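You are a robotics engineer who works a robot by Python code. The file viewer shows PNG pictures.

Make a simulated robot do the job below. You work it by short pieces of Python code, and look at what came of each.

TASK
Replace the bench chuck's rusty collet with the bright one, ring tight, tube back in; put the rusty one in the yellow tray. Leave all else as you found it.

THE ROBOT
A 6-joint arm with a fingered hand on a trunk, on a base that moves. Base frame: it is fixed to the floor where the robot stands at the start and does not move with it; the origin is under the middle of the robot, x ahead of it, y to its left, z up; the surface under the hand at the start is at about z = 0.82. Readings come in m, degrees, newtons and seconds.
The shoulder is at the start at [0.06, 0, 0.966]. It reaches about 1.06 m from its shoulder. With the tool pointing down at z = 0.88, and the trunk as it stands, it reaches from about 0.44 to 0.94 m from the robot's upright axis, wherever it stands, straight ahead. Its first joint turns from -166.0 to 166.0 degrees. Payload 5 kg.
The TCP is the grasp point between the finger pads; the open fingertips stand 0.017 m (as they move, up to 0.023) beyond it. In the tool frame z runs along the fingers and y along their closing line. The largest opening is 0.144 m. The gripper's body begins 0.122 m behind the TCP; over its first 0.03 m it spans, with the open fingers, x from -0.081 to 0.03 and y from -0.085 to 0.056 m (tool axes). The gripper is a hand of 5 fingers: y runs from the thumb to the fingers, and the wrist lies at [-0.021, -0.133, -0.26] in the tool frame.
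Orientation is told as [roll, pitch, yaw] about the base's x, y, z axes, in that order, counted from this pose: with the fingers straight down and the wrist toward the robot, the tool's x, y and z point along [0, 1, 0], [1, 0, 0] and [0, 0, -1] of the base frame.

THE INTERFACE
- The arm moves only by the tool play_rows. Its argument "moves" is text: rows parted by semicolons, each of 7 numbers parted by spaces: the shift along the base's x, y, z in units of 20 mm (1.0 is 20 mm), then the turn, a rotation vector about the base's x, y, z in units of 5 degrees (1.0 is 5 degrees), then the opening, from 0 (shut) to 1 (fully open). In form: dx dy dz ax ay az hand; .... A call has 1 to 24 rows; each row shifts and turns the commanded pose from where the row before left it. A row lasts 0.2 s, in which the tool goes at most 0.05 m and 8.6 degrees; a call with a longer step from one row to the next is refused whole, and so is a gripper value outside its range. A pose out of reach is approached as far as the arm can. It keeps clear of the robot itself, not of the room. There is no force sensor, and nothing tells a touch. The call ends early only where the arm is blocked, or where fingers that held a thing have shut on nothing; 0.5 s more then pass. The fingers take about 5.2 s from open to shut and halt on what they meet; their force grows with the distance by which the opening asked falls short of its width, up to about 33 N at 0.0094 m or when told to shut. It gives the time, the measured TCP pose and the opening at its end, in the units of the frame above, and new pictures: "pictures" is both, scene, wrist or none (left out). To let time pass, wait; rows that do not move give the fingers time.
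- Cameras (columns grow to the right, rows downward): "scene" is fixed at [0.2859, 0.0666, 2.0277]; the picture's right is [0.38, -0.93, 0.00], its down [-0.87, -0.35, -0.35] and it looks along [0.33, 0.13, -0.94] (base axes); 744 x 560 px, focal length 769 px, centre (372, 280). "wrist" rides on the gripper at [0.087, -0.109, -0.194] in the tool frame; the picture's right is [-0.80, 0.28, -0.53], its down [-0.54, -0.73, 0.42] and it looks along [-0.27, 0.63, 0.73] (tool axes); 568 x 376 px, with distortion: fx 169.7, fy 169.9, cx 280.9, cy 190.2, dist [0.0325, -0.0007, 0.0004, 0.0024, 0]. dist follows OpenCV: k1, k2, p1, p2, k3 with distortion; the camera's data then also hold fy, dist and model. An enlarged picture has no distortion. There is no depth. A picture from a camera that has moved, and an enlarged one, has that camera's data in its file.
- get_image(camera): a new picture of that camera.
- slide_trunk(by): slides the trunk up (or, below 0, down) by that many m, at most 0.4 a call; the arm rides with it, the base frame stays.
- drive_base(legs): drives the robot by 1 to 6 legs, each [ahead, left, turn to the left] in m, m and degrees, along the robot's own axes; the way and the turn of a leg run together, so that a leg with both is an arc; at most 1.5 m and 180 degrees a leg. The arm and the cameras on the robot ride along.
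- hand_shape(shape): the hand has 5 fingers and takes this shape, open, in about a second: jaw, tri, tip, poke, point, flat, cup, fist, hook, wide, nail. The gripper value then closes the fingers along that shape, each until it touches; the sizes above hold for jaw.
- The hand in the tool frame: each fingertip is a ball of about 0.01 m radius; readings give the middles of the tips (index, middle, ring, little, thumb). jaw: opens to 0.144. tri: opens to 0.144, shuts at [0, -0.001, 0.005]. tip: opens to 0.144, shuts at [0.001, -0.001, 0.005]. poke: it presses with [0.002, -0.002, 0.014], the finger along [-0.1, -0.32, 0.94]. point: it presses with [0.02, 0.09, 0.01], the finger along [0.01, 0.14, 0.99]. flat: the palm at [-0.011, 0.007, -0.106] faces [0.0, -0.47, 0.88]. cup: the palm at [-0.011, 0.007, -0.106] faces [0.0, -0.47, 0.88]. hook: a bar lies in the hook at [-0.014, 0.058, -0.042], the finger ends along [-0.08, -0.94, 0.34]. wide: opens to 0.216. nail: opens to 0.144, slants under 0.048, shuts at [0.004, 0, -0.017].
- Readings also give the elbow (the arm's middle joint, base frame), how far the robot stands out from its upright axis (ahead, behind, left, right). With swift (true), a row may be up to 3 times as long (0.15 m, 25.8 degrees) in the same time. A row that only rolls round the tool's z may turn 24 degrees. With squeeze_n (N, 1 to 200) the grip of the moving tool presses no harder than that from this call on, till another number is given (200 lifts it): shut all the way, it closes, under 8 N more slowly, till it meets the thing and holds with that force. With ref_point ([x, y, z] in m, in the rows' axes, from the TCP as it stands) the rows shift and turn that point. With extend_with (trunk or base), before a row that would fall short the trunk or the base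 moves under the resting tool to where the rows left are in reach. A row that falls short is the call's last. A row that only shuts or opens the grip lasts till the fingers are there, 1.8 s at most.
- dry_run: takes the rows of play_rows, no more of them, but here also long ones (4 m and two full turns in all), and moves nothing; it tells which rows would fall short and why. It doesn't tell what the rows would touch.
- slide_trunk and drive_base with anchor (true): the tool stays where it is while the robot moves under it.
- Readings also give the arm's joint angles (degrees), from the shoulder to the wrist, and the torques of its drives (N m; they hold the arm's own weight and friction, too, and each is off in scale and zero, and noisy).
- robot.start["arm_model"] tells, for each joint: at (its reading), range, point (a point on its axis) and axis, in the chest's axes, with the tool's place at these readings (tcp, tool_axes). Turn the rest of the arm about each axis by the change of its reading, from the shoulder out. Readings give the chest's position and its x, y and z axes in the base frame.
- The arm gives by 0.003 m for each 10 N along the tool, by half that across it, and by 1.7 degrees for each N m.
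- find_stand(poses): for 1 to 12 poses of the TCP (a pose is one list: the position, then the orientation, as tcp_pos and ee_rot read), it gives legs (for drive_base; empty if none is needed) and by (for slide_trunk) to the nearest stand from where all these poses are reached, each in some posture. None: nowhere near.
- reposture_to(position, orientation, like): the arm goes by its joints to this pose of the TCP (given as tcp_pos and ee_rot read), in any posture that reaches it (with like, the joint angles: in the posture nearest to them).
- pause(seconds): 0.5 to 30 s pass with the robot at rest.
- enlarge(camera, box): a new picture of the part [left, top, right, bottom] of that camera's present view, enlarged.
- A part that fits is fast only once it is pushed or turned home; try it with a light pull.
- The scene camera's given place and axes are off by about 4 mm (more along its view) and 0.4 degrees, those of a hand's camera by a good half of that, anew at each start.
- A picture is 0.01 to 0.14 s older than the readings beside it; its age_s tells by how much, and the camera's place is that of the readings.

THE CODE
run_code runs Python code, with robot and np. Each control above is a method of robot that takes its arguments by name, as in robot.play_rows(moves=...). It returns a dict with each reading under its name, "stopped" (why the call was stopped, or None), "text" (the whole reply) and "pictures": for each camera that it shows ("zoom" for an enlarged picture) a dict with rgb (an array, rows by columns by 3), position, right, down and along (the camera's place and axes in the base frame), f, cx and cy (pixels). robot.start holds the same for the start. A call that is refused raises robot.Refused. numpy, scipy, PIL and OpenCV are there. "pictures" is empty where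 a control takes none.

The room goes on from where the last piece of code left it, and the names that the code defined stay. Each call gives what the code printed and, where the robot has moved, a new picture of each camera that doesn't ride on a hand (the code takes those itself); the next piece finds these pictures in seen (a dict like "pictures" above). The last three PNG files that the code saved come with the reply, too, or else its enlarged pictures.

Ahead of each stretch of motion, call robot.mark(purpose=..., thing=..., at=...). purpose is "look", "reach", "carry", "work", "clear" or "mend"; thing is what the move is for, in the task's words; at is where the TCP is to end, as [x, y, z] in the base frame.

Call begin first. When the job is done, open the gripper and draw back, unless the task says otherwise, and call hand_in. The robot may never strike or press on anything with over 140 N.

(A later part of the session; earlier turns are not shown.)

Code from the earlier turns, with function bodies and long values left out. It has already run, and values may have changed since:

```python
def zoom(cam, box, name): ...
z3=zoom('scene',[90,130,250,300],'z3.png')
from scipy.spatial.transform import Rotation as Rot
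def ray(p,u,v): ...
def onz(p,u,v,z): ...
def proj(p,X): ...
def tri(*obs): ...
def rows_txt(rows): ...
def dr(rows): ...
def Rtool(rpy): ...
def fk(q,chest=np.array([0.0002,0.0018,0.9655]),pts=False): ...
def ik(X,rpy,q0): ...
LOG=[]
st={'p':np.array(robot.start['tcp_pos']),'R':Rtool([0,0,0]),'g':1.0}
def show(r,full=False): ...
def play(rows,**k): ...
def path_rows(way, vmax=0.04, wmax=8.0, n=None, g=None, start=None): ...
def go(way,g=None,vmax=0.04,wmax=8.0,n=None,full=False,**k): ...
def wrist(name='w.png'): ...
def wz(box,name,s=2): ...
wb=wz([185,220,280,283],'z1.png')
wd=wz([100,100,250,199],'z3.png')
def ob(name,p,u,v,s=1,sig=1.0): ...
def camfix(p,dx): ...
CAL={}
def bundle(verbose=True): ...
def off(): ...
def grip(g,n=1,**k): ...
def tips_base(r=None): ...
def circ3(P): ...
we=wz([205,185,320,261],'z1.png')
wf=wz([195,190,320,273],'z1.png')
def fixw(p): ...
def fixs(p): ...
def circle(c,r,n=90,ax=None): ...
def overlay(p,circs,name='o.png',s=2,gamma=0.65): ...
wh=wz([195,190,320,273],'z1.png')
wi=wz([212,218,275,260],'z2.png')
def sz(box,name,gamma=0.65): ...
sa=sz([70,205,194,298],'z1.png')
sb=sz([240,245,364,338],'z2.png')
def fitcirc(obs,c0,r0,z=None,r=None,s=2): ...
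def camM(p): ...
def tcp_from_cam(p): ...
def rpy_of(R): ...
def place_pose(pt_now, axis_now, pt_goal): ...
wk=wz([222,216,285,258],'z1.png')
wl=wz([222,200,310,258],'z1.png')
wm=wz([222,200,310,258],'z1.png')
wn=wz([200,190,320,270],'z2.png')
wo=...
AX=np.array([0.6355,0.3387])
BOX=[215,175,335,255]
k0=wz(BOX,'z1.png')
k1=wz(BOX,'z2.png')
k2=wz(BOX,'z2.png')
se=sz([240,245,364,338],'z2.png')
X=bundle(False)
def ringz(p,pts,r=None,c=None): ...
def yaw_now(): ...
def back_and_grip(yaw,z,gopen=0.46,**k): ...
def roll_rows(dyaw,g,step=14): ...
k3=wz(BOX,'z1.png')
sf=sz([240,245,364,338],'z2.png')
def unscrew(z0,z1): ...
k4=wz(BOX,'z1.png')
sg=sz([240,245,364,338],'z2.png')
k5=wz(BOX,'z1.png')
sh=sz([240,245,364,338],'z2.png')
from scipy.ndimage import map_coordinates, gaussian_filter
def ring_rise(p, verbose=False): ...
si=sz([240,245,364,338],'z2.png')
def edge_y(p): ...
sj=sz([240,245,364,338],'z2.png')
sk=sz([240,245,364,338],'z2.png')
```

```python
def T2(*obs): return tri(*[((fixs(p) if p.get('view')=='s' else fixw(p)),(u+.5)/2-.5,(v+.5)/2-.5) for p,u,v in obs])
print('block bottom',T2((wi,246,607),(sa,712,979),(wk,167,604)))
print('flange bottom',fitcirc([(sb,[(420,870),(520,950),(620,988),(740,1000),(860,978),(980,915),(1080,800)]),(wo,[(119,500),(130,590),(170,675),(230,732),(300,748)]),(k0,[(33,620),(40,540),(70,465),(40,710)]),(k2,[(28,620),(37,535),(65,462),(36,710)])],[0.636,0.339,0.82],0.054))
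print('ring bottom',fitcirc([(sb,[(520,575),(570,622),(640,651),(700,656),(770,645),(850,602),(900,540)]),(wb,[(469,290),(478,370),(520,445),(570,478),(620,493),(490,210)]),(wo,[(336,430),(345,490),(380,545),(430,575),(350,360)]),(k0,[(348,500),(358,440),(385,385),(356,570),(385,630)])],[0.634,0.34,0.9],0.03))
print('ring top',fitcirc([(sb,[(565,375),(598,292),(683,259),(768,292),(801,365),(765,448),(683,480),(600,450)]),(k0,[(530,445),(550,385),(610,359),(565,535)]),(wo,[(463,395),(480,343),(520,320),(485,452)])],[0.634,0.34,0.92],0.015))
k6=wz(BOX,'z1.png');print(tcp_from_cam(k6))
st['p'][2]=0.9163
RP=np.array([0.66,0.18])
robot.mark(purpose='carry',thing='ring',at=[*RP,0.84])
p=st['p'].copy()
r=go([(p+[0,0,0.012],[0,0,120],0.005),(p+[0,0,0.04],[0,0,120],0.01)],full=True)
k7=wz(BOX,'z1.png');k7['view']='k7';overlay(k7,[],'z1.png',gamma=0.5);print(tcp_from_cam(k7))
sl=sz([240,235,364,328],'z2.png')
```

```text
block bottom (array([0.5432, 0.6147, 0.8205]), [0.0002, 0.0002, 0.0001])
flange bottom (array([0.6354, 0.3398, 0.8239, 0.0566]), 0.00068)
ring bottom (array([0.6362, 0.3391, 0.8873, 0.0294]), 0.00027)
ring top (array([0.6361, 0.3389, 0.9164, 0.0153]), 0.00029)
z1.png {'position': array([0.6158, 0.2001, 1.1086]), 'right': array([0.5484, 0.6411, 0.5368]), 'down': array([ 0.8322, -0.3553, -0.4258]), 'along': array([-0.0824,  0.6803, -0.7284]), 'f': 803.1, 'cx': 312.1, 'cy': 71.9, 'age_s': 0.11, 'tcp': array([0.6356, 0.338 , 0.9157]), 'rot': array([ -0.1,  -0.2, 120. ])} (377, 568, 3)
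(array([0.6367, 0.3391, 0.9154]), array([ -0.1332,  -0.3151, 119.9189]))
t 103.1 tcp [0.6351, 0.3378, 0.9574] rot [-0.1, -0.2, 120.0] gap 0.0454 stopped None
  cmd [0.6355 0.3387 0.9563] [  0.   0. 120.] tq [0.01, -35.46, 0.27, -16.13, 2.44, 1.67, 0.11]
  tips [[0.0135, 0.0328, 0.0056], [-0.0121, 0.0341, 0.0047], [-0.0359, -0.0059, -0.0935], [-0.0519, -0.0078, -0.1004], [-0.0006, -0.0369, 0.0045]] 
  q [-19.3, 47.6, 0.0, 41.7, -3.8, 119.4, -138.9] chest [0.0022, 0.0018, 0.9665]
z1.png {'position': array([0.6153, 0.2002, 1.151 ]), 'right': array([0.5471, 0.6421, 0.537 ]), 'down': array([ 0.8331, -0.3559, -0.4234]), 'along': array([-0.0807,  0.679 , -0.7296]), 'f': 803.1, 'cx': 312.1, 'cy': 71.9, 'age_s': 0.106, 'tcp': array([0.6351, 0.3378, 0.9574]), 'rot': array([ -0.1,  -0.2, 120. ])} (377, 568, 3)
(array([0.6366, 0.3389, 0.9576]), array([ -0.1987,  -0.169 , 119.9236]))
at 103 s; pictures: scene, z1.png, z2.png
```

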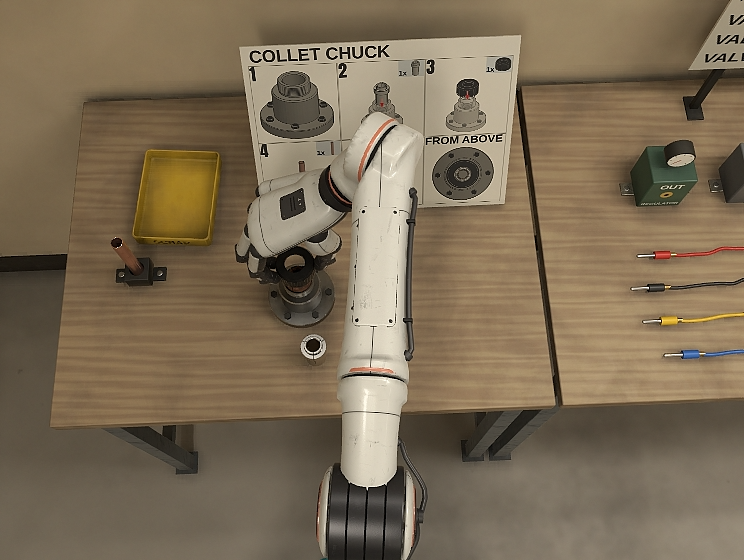

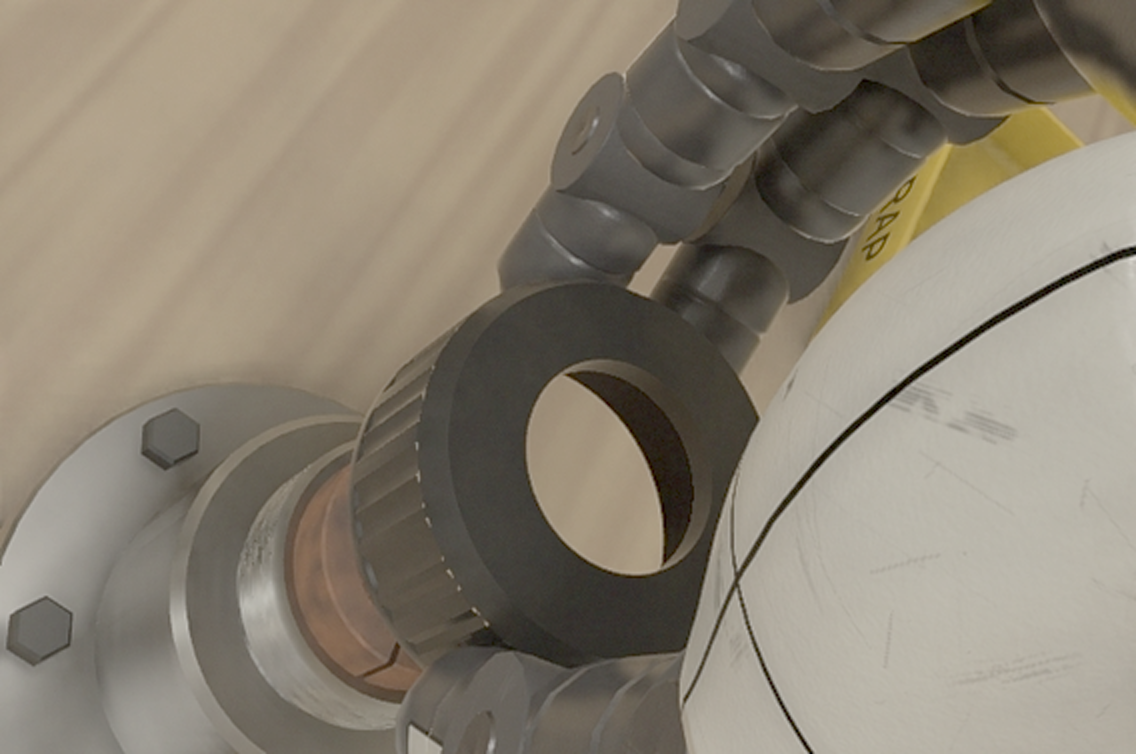

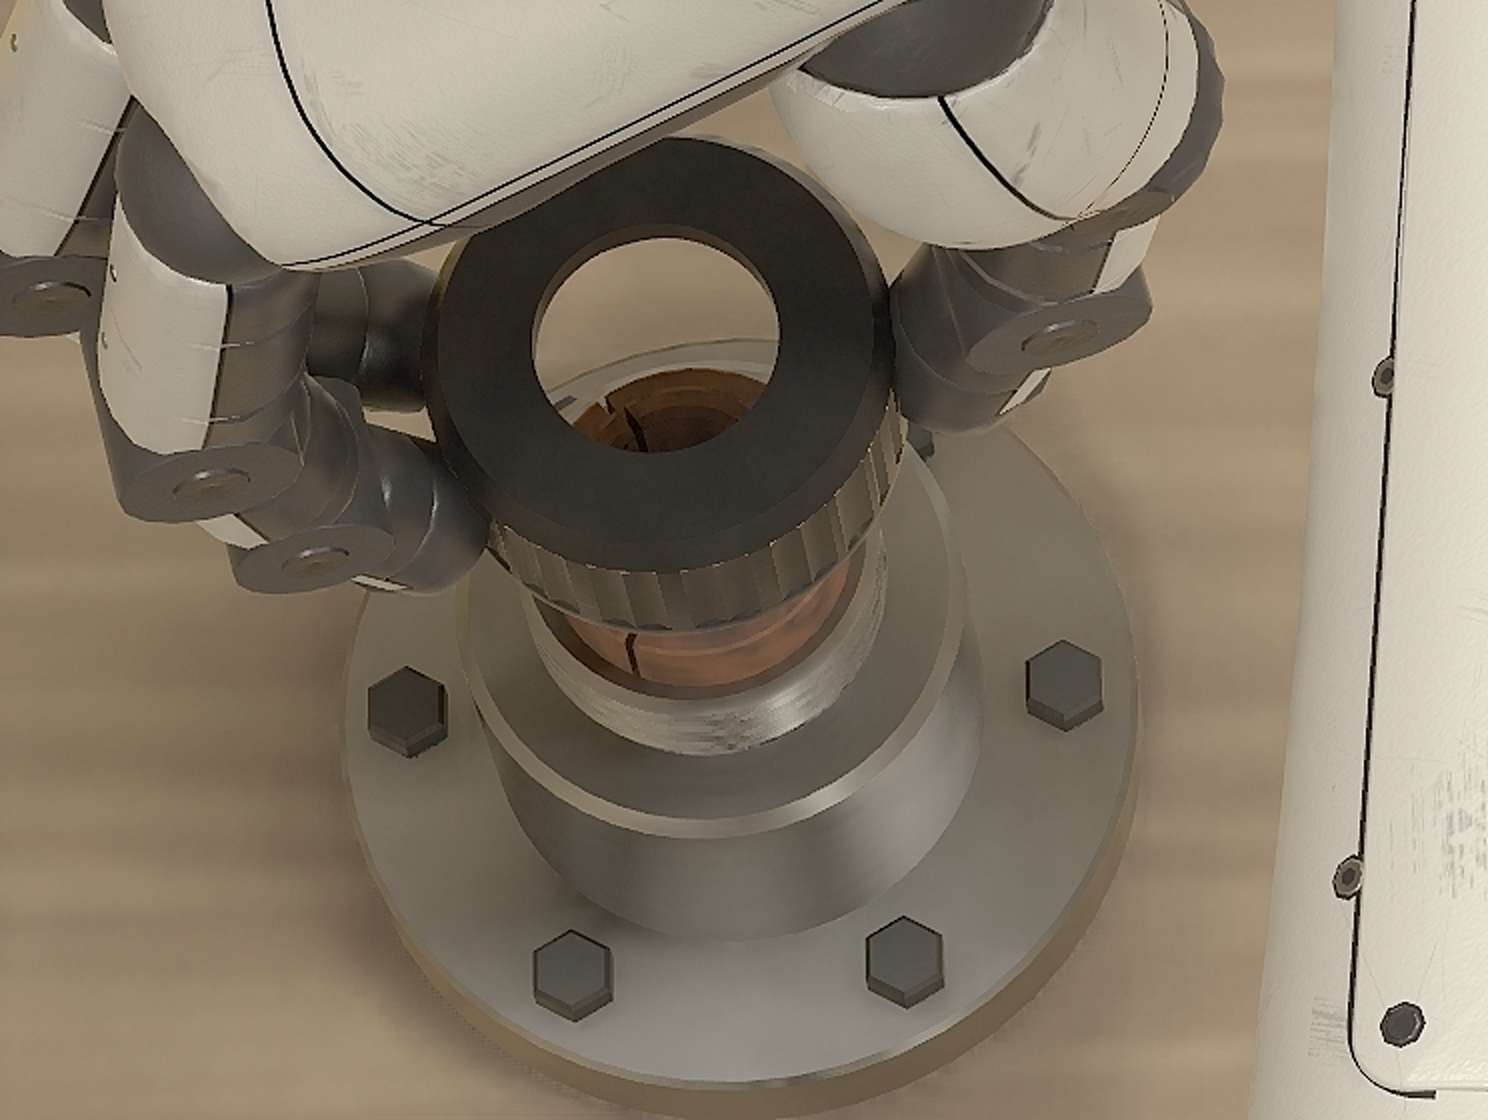

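```python
for n,a in dict(LR=(43,627),LL=(174,434)).items(): ob(n,k7,*a,s=2,sig=0.7)
X=bundle(False)
print('ring bottom now',fitcirc([(sl,[(500,555),(550,600),(620,629),(680,633),(750,621),(830,573),(880,515)]),(k7,[(349,490),(358,430),(383,385),(358,570),(385,630),(415,660)])],[0.634,0.34,0.94],0.03))
print('neck top',fitcirc([(sl,[(545,622),(590,672),(650,697),(700,700),(780,680),(840,630),(866,575)]),(k7,[(282,560),(290,510),(320,468),(292,625),(325,672),(385,702)])],[0.634,0.34,0.9],0.022))
print('collet flange bottom',fitcirc([(sl,[(580,640),(630,677),(690,687),(760,673),(820,630),(848,580)]),(k7,[(293,560),(301,515),(330,480),(303,620),(335,662),(390,690)])],[0.634,0.34,0.9],0.02))
st['p'][2]=0.9572
rows=path_rows([([0.648,0.255,0.955],[0,0,108]),([0.658,0.19,0.92],[0,0,95]),([*RP,0.865],[0,0,90],0.02),([*RP,0.8395],[0,0,90],0.007)],vmax=0.03)
d=dr(rows)
r=play(rows);show(r,True)
k8=wz(BOX,'z1.png');k8['view']='k8';overlay(k8,[],'z1.png',gamma=0.6)
```

```text
ring bottom now (array([0.6367, 0.337 , 0.9401, 0.0287]), 0.00027)
neck top (array([0.636 , 0.3384, 0.8985, 0.0227]), 0.00018)
collet flange bottom (array([0.6359, 0.3384, 0.8972, 0.0202]), 0.00017)
every row is in reach
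fingertips at the last pose, as now bent (base frame): [[0.647, 0.212, 0.834], [0.672, 0.213, 0.835], [0.696, 0.174, 0.933], [0.712, 0.172, 0.94], [0.66, 0.142, 0.836]]
t 106.1 tcp [0.6604, 0.1784, 0.8394] rot [-0.1, 0.0, 90.0] gap 0.0455 stopped None
  cmd [0.66   0.18   0.8395] [ 0.  0. 90.] tq [0.66, -32.4, 0.47, -16.02, 2.51, 1.11, -0.03]
  tips [[0.0135, 0.0328, 0.0056], [-0.0126, 0.0332, 0.0054], [-0.0359, -0.0059, -0.0935], [-0.0519, -0.0078, -0.1004], [0.0008, -0.0373, 0.0044]] 
  q [-4.2, 34.4, 0.0, 80.1, 17.3, 80.5, -125.3] chest [0.0022, 0.0008, 0.9663]
z1.png {'position': array([0.5759, 0.0701, 1.0318]), 'right': array([0.7959, 0.285 , 0.5342]), 'down': array([ 0.5426, -0.7272, -0.4205]), 'along': array([ 0.2686,  0.6245, -0.7334]), 'f': 803.1, 'cx': 312.1, 'cy': 71.9, 'age_s': 0.127, 'tcp': array([0.6604, 0.1784, 0.8394]), 'rot': array([-0.1,  0. , 90. ])} (377, 568, 3)
at 106 s; pictures: scene, z1.png
```

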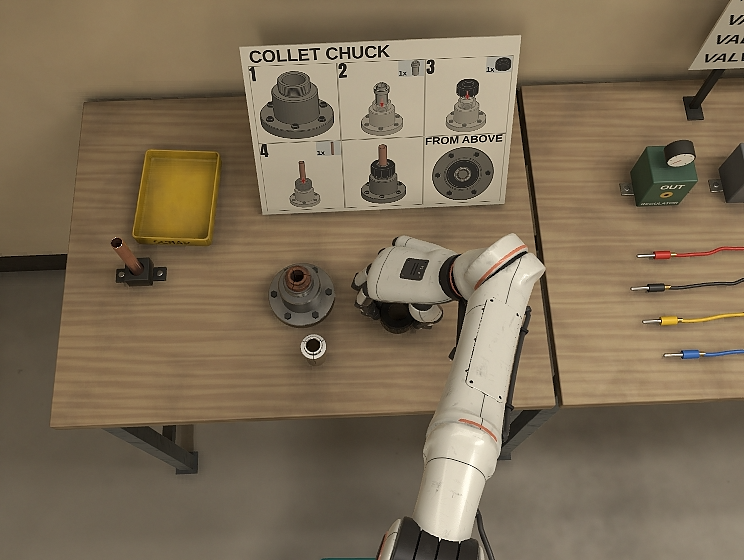

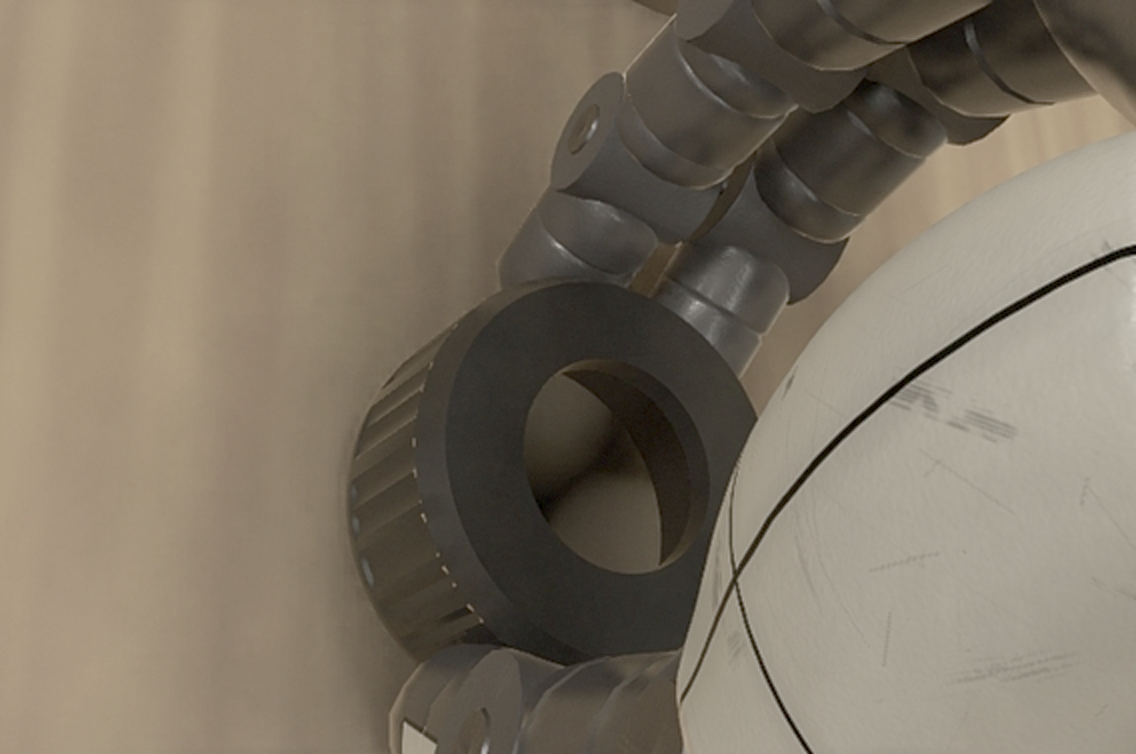

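```python
s_rusty=sz([240,245,364,338],'z2.png')
robot.mark(purpose='clear',thing='ring',at=[*RP,0.90])
r=play([[0,0,-0.05,0,0,0,0],[0,0,0,0,0,0,0.46]]);show(r,True)
robot.mark(purpose='reach',thing='rusty collet',at=[*AX,0.911])
r=go([([*RP,0.885],[0,0,90],0.018),([0.652,0.23,0.945],[0,0,72]),([0.638,0.32,0.955],[0,0,48]),([*AX,0.94],[0,0,45],0.015)],vmax=0.03,full=True)
c0=wz([205,175,345,268],'z1.png');c0['view']='c0'
def tipcircs(p,r=None,rad=0.009):
    q=fixs(p) if p.get('view')=='s' else fixw(p)
    return [(t,rad,60,t-q['position']) for t in tips_base(r)]
overlay(c0,tipcircs(c0),'z1.png',gamma=0.55)
s_ring=sz([340,265,464,358],'z3.png')
```

```text
t 107.8 tcp [0.6617, 0.1786, 0.8392] rot [-0.1, 0.0, 90.0] gap 0.0658 stopped None
  cmd [0.66   0.18   0.8385] [ 0.  0. 90.] tq [0.39, -30.37, 0.94, -14.64, 2.09, 0.99, 0.02]
  tips [[0.012, 0.0437, 0.0057], [-0.0113, 0.0431, 0.006], [-0.0349, -0.0106, -0.0823], [-0.051, -0.0129, -0.0902], [0.0005, -0.0446, 0.0041]] 
  q [-4.2, 34.5, 0.0, 80.2, 17.4, 80.4, -125.3] chest [0.0021, 0.0008, 0.9663]
t 110.8 tcp [0.6351, 0.3391, 0.9399] rot [0.0, -0.1, 45.2] gap 0.0651 stopped None
  cmd [0.6355 0.3387 0.94  ] [ 0.  0. 45.] tq [0.1, -26.64, 0.72, -17.43, 0.76, -1.73, 0.04]
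  tips [[0.0115, 0.0438, 0.0061], [-0.0113, 0.0431, 0.006], [-0.0353, -0.0101, -0.0789], [-0.0517, -0.0114, -0.0866], [0.0005, -0.0446, 0.0041]] 
  q [-24.7, 17.4, 0.0, 90.7, 8.4, 44.6, -44.1] chest [0.0017, 0.0012, 0.9663]
z1.png {'position': array([0.499 , 0.3228, 1.1345]), 'right': array([ 0.7641, -0.3608,  0.5347]), 'down': array([-0.1278, -0.8972, -0.4227]), 'along': array([ 0.6323,  0.2547, -0.7317]), 'f': 691.8, 'cx': 308.4, 'cy': 61.9, 'age_s': 0.124, 'tcp': array([0.6351, 0.3391, 0.9399]), 'rot': array([ 0. , -0.1, 45.2])} (377, 568, 3)
at 111 s; pictures: scene, z2.png, z1.png, z3.png
```

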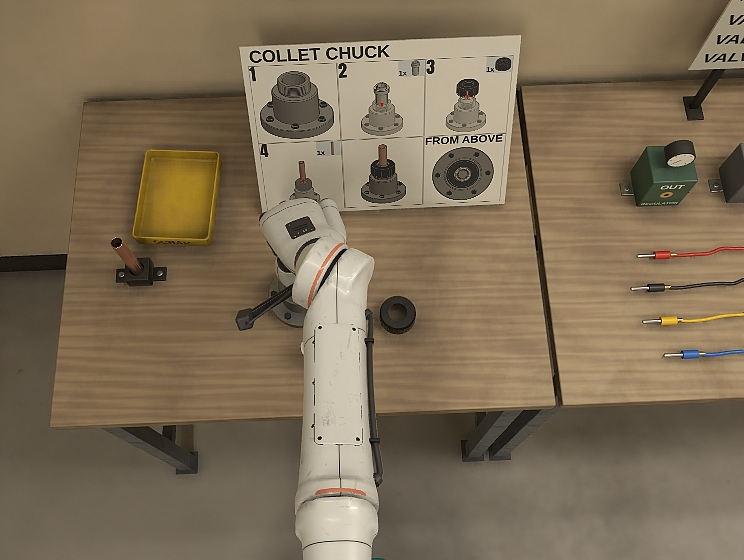

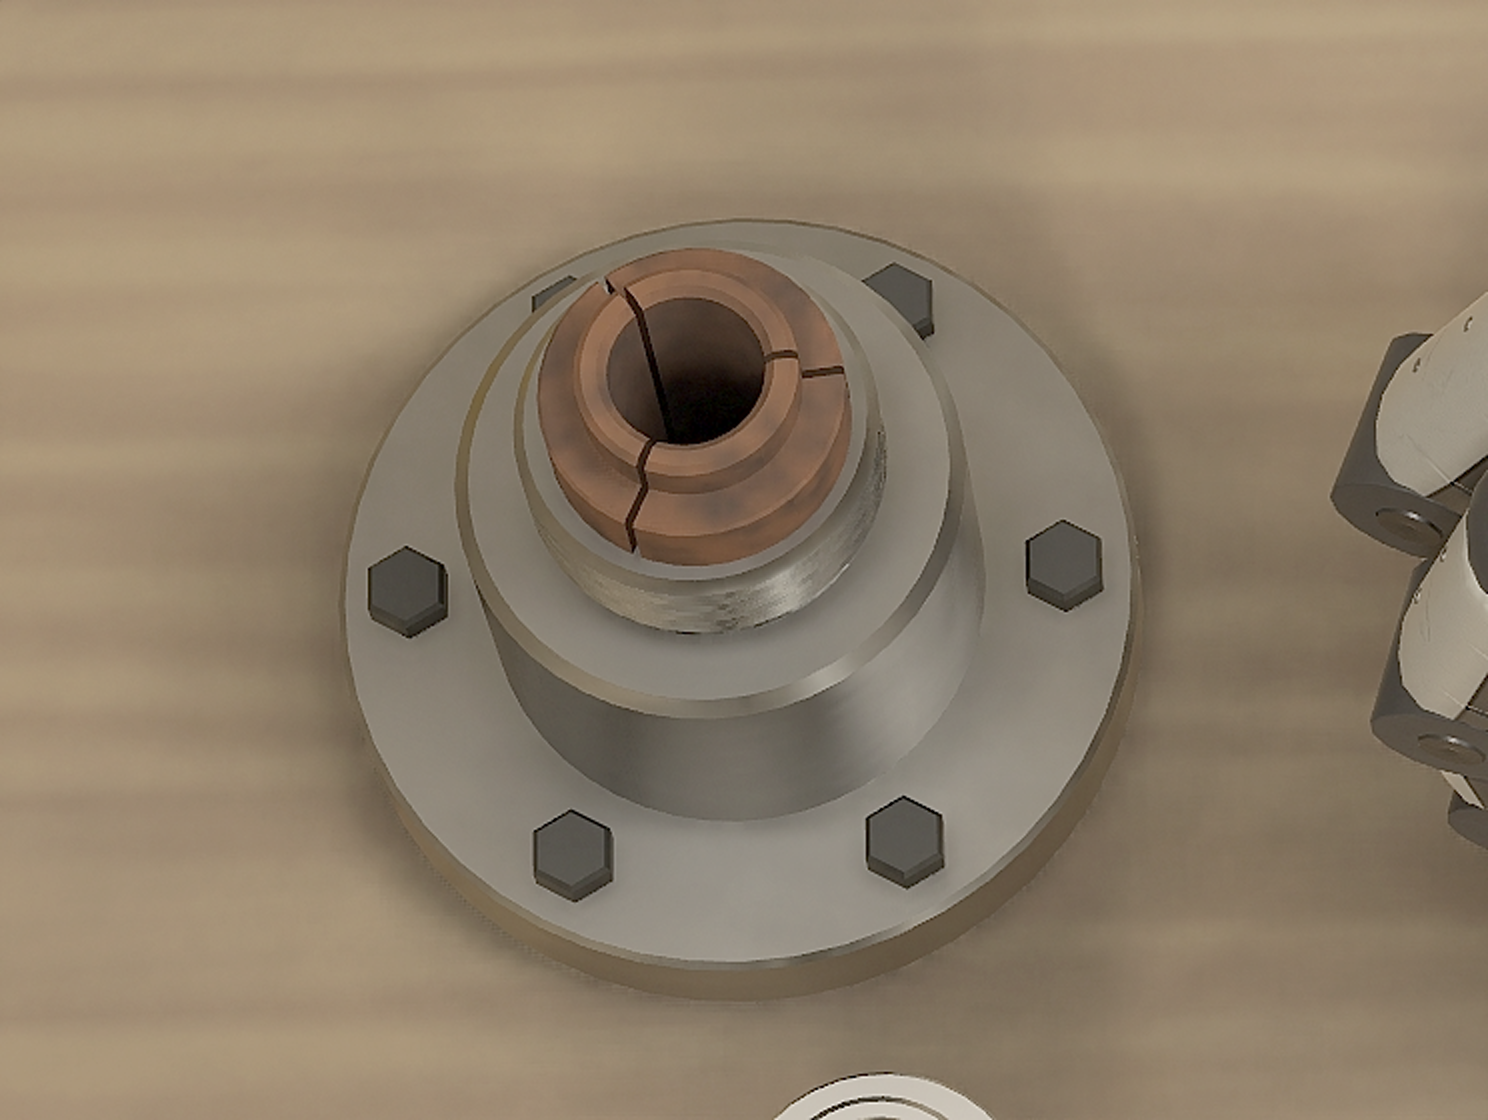

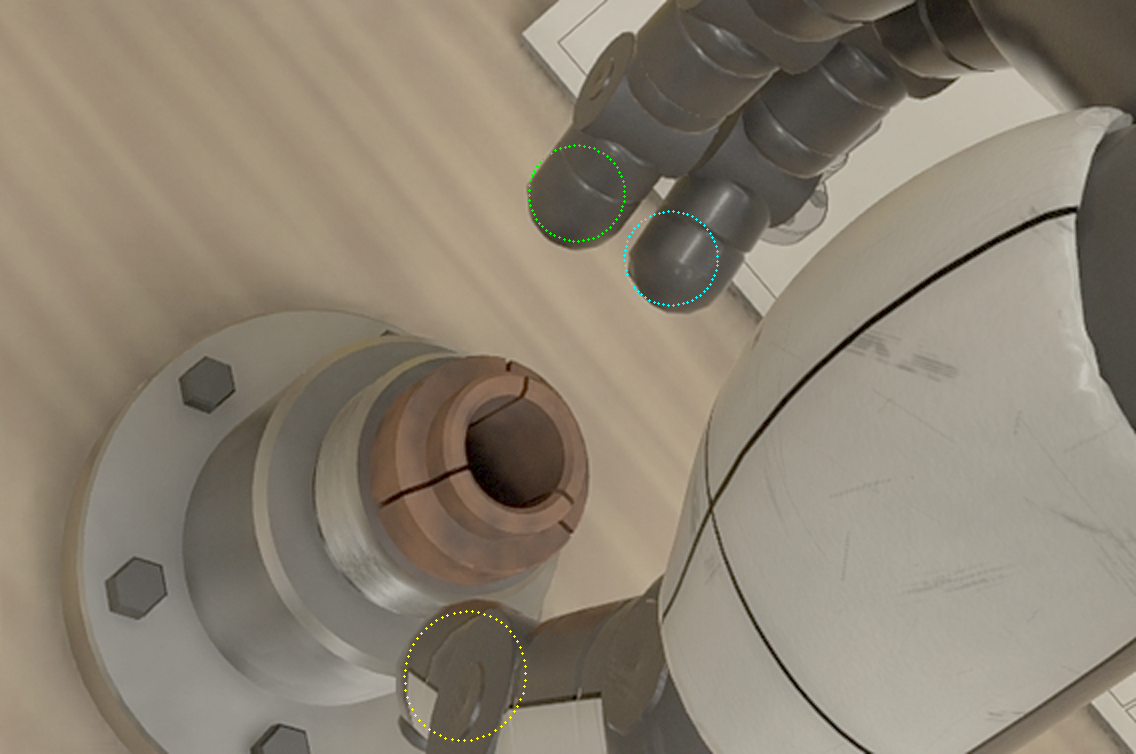

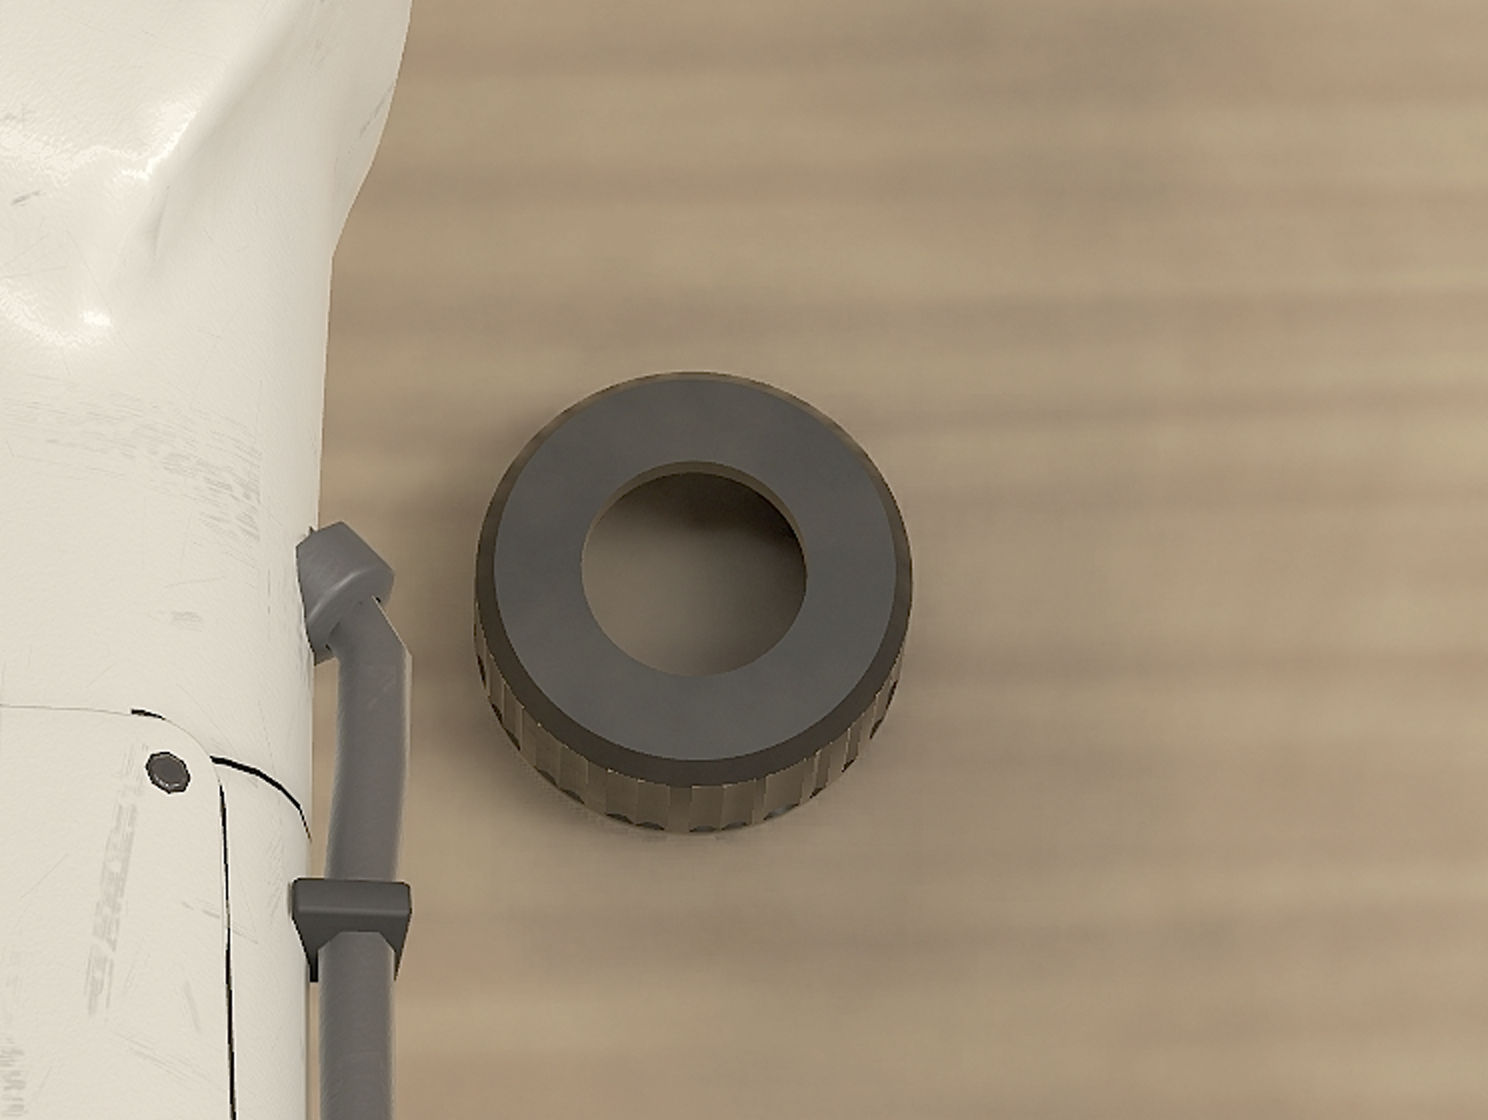

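```python
for n,a in dict(L=(211,381),LL=(141,585)).items(): ob(n,c0,*a,s=2,sig=0.7)
X=bundle(False)
print('flange top slit',T2((c0,402,492),(s_rusty,630,522)),T2((c0,572,531),(s_rusty,843,371)))
print('flange bottom slit',T2((c0,381,505),(s_rusty,633,552)))
print('nose slit',T2((c0,449,473),(s_rusty,641,467)))
robot.mark(purpose='reach',thing='rusty collet',at=[*AX,0.9105])
rows=path_rows([([*AX,0.9103],[0,0,45])],vmax=0.01,g=0.36)
r=play(rows+[[0,0,0,0,0,0,0]],squeeze_n=15);show(r,True);print(tips_base(),circ3(tips_base()))
c1=wz(BOX,'z1.png');c1['view']='c1';overlay(c1,tipcircs(c1),'z1.png',gamma=0.55)
```

```text
flange top slit (array([0.6166, 0.3384, 0.9085]), [0.0001, 0.0001]) (array([0.6458, 0.3212, 0.9102]), [0.0002, 0.0002])
flange bottom slit (array([0.6147, 0.3378, 0.903 ]), [0.0001, 0.0001])
nose slit (array([0.6214, 0.3381, 0.9178]), [0.0001, 0.0001])
t 113.9 tcp [0.6359, 0.3375, 0.9125] rot [0.0, -0.1, 45.2] gap 0.0363 stopped None
  cmd [0.6355 0.3387 0.9103] [ 0.  0. 45.] tq [0.49, -25.66, 1.16, -16.11, 0.65, -1.54, 0.02]
  tips [[0.0128, 0.0257, 0.0055], [-0.0112, 0.026, 0.0041], [-0.0345, -0.0092, -0.0833], [-0.0526, -0.0116, -0.093], [-0.0001, -0.0304, 0.0036]] 
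  q [-24.6, 18.6, 0.0, 93.1, 11.3, 40.5, -45.3] chest [0.0017, 0.0012, 0.9663]
[[0.6449 0.3648 0.907 ]
 [0.6622 0.3481 0.9084]
 [0.6146 0.3159 0.9088]] (array([0.6349, 0.3371]), np.float64(0.029409750113356004))
z1.png {'position': array([0.4988, 0.322 , 1.1053]), 'right': array([ 0.7655, -0.3592,  0.5338]), 'down': array([-0.1254, -0.897 , -0.4238]), 'along': array([ 0.631 ,  0.2574, -0.7317]), 'f': 803.1, 'cx': 312.1, 'cy': 71.9, 'age_s': 0.111, 'tcp': array([0.6359, 0.3375, 0.9125]), 'rot': array([ 0. , -0.1, 45.2])} (377, 568, 3)
at 114 s; pictures: scene, z1.png
```

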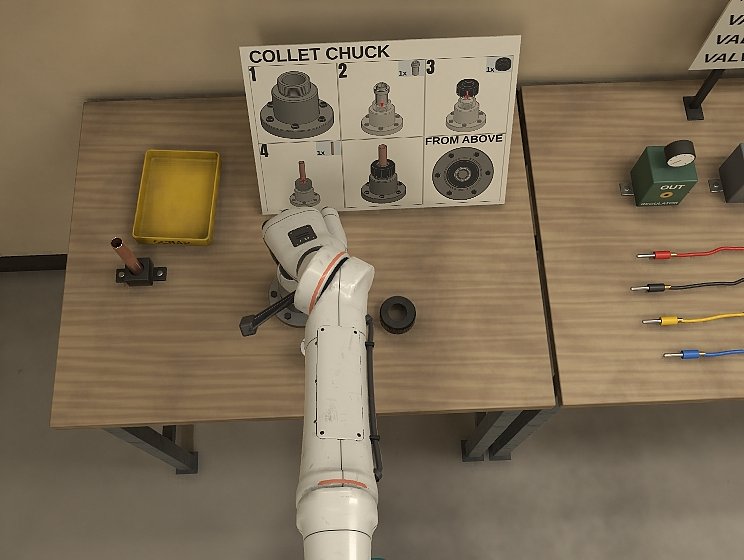

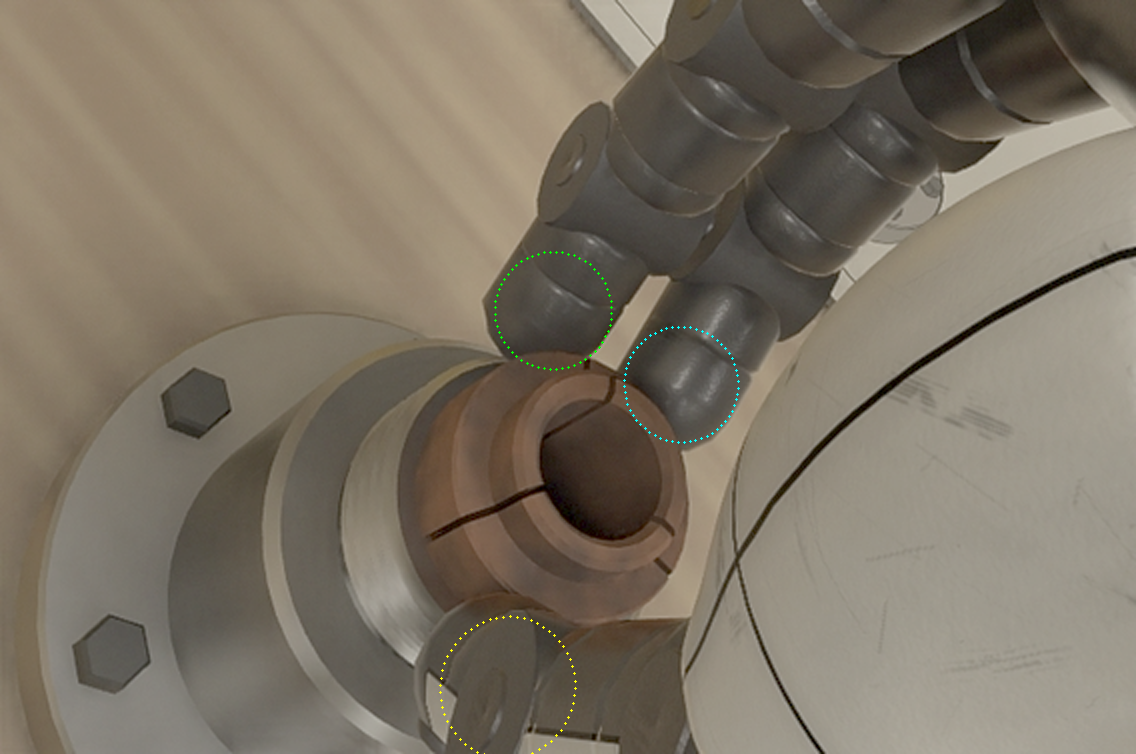

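```python
robot.mark(purpose='carry',thing='rusty collet',at=[0.69,0.585,0.885])
p=st['p'].copy()
r=go([(p+[0,0,0.012],[0,0,45],0.004),(p+[0,0,0.066],[0,0,45],0.011)],full=True)
c2=wz([205,185,325,265],'z1.png');c2['view']='c2';overlay(c2,[],'z1.png',gamma=0.55)
for a,b in [((297,66),(405,258)),((537,72),(0,0))]: pass
print('tray rim',T2((z3,250*2,350*2),(wd,400,262)),T2((z3,500*2,359*2),(wd,747,559)),T2((z3,535*2,74*2),(wd,1060,324)),T2((z3,297*2,67*2),(wd,795,86)))
```

```text
t 115.8 tcp [0.6362, 0.3385, 0.9616] rot [0.0, -0.2, 45.2] gap 0.0174 stopped stopped in row 8: the held thing left the tool; the commanded pose is now the measured one
  cmd [0.6355 0.3387 0.9763] [ 0.  0. 45.] tq [0.19, -26.42, 0.91, -18.11, 0.83, -1.64, 0.01]
  tips [[0.0111, 0.0167, 0.0044], [-0.0115, 0.0172, 0.006], [-0.0354, -0.0093, -0.0784], [-0.0522, -0.0121, -0.0875], [0.0, -0.021, 0.0036]] 
  q [-24.6, 16.8, 0.0, 88.6, 6.6, 47.4, -43.7] chest [0.0017, 0.0012, 0.9663]
z1.png {'position': array([0.4994, 0.3218, 1.1546]), 'right': array([ 0.7665, -0.3585,  0.5329]), 'down': array([-0.1262, -0.8976, -0.4224]), 'along': array([ 0.6298,  0.2566, -0.7332]), 'f': 804.6, 'cx': 359.1, 'cy': 24.5, 'age_s': 0.121, 'tcp': array([0.6362, 0.3385, 0.9616]), 'rot': array([ 0. , -0.2, 45.2])} (377, 568, 3)
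tray rim (array([0.619 , 0.6391, 0.8494]), [0.0006, 0.0006]) (array([0.661 , 0.5196, 0.8504]), [0.0012, 0.0012]) (array([0.8191, 0.5783, 0.8449]), [0.0009, 0.0009]) (array([0.7748, 0.6981, 0.8444]), [0.0009, 0.0009])
at 116 s; pictures: scene, z1.png
```

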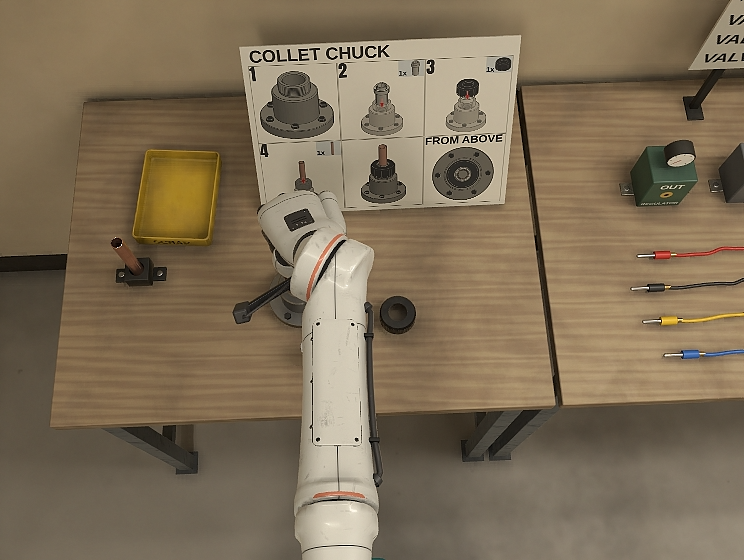

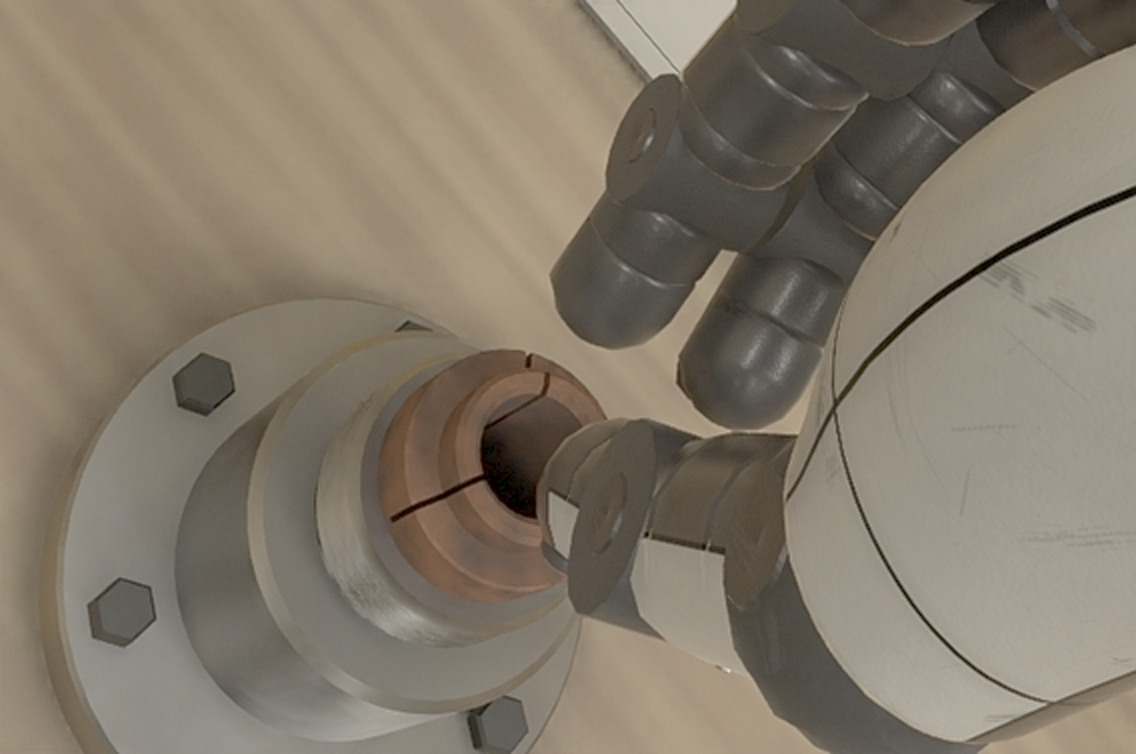

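```python
allw=[wb,we,wf,wh,wk,wl,wm,wn,wo,k0,k1,k2,k3,k4,k5,k6,k7,k8,c0,c1,c2]
RCT=Rot.from_matrix([Rtool(p['rot']).T@camM(p) for p in allw]).mean().as_matrix()
D=np.array([(camM(p)@RCT.T).T@(p['position']-p['tcp']) for p in allw]);CAMT=D.mean(0);print(CAMT,D.std(0))
for n,a in dict(L=(200,398),LL=(117,650)).items(): ob(n,c1,*a,s=2,sig=0.7)
for n,a in dict(L=(207,380),LL=(127,609),LR=(503,724)).items(): ob(n,c2,*a,s=2,sig=0.7)
X=bundle(False)
def tcp_true(p): return tcp_from_cam(camfix(p,CAL['V'].get(p.get('view'),np.zeros(6))))
print('axis',(X['L']+X['R'])/2,CAL['w']);print(tcp_true(c0),tcp_true(c1),tcp_true(c2),sep='\n')
t,rr=tcp_true(c2);st['p']=(t+np.array(LOG[-1]['tcp_pos']))/2;st['R']=Rtool((rr+np.array(LOG[-1]['ee_rot']))/2)
AX=np.array([0.6360,0.3387])
robot.mark(purpose='mend',thing='rusty collet',at=[*AX,0.908])
rows=[[0,0,0,0,0,0,0.38]]+path_rows([([*AX,0.9078],[0,0,45])],vmax=0.012,g=0.38)
r=play(rows+[[0,0,0,0,0,0,0]],squeeze_n=200);show(r,True);print(tips_base(),circ3(tips_base()))
c3=wz(BOX,'z1.png');c3['view']='c3';overlay(c3,tipcircs(c3),'z1.png',gamma=0.55);print(tcp_true(c3))
p=st['p'].copy()
robot.mark(purpose='carry',thing='rusty collet',at=[0.69,0.585,0.885])
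r=go([(p+[0,0,0.004],[0,0,45],0.001),(p+[0,0,0.012],[0,0,45],0.002)],full=True);print(circ3(tips_base()))
c4=wz(BOX,'z2.png');c4['view']='c4';overlay(c4,tipcircs(c4),'z2.png',gamma=0.55)
```

```text
[ 0.0858 -0.108  -0.1935] [0.0011 0.001  0.0007]
axis [0.6372 0.3381 0.8461] [ 0.0042  0.0029 -0.0006  0.0031  0.001   0.0069]
(array([0.6356, 0.3389, 0.9408]), array([-0.0075,  0.0181, 45.128 ]))
(array([0.6365, 0.3393, 0.9121]), array([ 0.0216, -0.1027, 45.3071]))
(array([0.6295, 0.3384, 0.9551]), array([ 0.8672,  0.2425, 44.3191]))
t 120.5 tcp [0.6393, 0.3396, 0.9118] rot [-0.5, -0.1, 45.2] gap 0.0319 stopped None
  cmd [0.636  0.3387 0.9078] [ 0.  0. 45.] tq [0.21, -25.2, 0.56, -15.37, 0.37, -1.21, 0.04]
  tips [[0.0114, 0.0241, 0.0063], [-0.0123, 0.0213, 0.0049], [-0.0349, -0.0096, -0.0819], [-0.0507, -0.0109, -0.0911], [-0.0002, -0.032, 0.0038]] 
  q [-24.8, 18.9, 0.0, 92.8, 10.6, 40.1, -44.6] chest [0.0017, 0.0012, 0.9664]
[[0.6482 0.3647 0.9054]
 [0.6631 0.346  0.907 ]
 [0.6169 0.3167 0.9079]] (array([0.6351, 0.3391]), np.float64(0.02880377967740181))
z1.png {'position': array([0.5008, 0.3246, 1.1047]), 'right': array([ 0.7599, -0.3561,  0.5438]), 'down': array([-0.122 , -0.8998, -0.4189]), 'along': array([ 0.6385,  0.252 , -0.7272]), 'f': 803.1, 'cx': 312.1, 'cy': 71.9, 'age_s': 0.103, 'tcp': array([0.6393, 0.3396, 0.9118]), 'rot': array([-0.5, -0.1, 45.2])} (377, 568, 3)
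(array([0.6397, 0.3397, 0.9125]), array([-0.6485, -0.1645, 45.2177]))
t 123.0 tcp [0.6405, 0.3384, 0.9223] rot [-0.5, -0.1, 45.2] gap 0.0245 stopped None
  cmd [0.636  0.3387 0.9198] [ 0.  0. 45.] tq [0.35, -29.03, 0.94, -18.48, 0.9, -1.78, 0.06]
  tips [[0.0139, 0.021, 0.0063], [-0.0126, 0.0186, 0.0051], [-0.0351, -0.0093, -0.087], [-0.052, -0.0105, -0.0947], [-0.0006, -0.0307, 0.0034]] 
  q [-24.8, 18.5, 0.0, 91.8, 9.5, 41.6, -44.3] chest [0.0019, 0.0013, 0.9663]
(array([0.6359, 0.3377]), np.float64(0.02714551881748281))
z2.png {'position': array([0.5   , 0.3239, 1.1136]), 'right': array([ 0.7598, -0.3564,  0.5439]), 'down': array([-0.1224, -0.8999, -0.4186]), 'along': array([ 0.6386,  0.2515, -0.7273]), 'f': 803.1, 'cx': 312.1, 'cy': 71.9, 'age_s': 0.125, 'tcp': array([0.6405, 0.3384, 0.9223]), 'rot': array([-0.5, -0.1, 45.2])} (377, 568, 3)
at 123 s; pictures: scene, z1.png, z2.png
```

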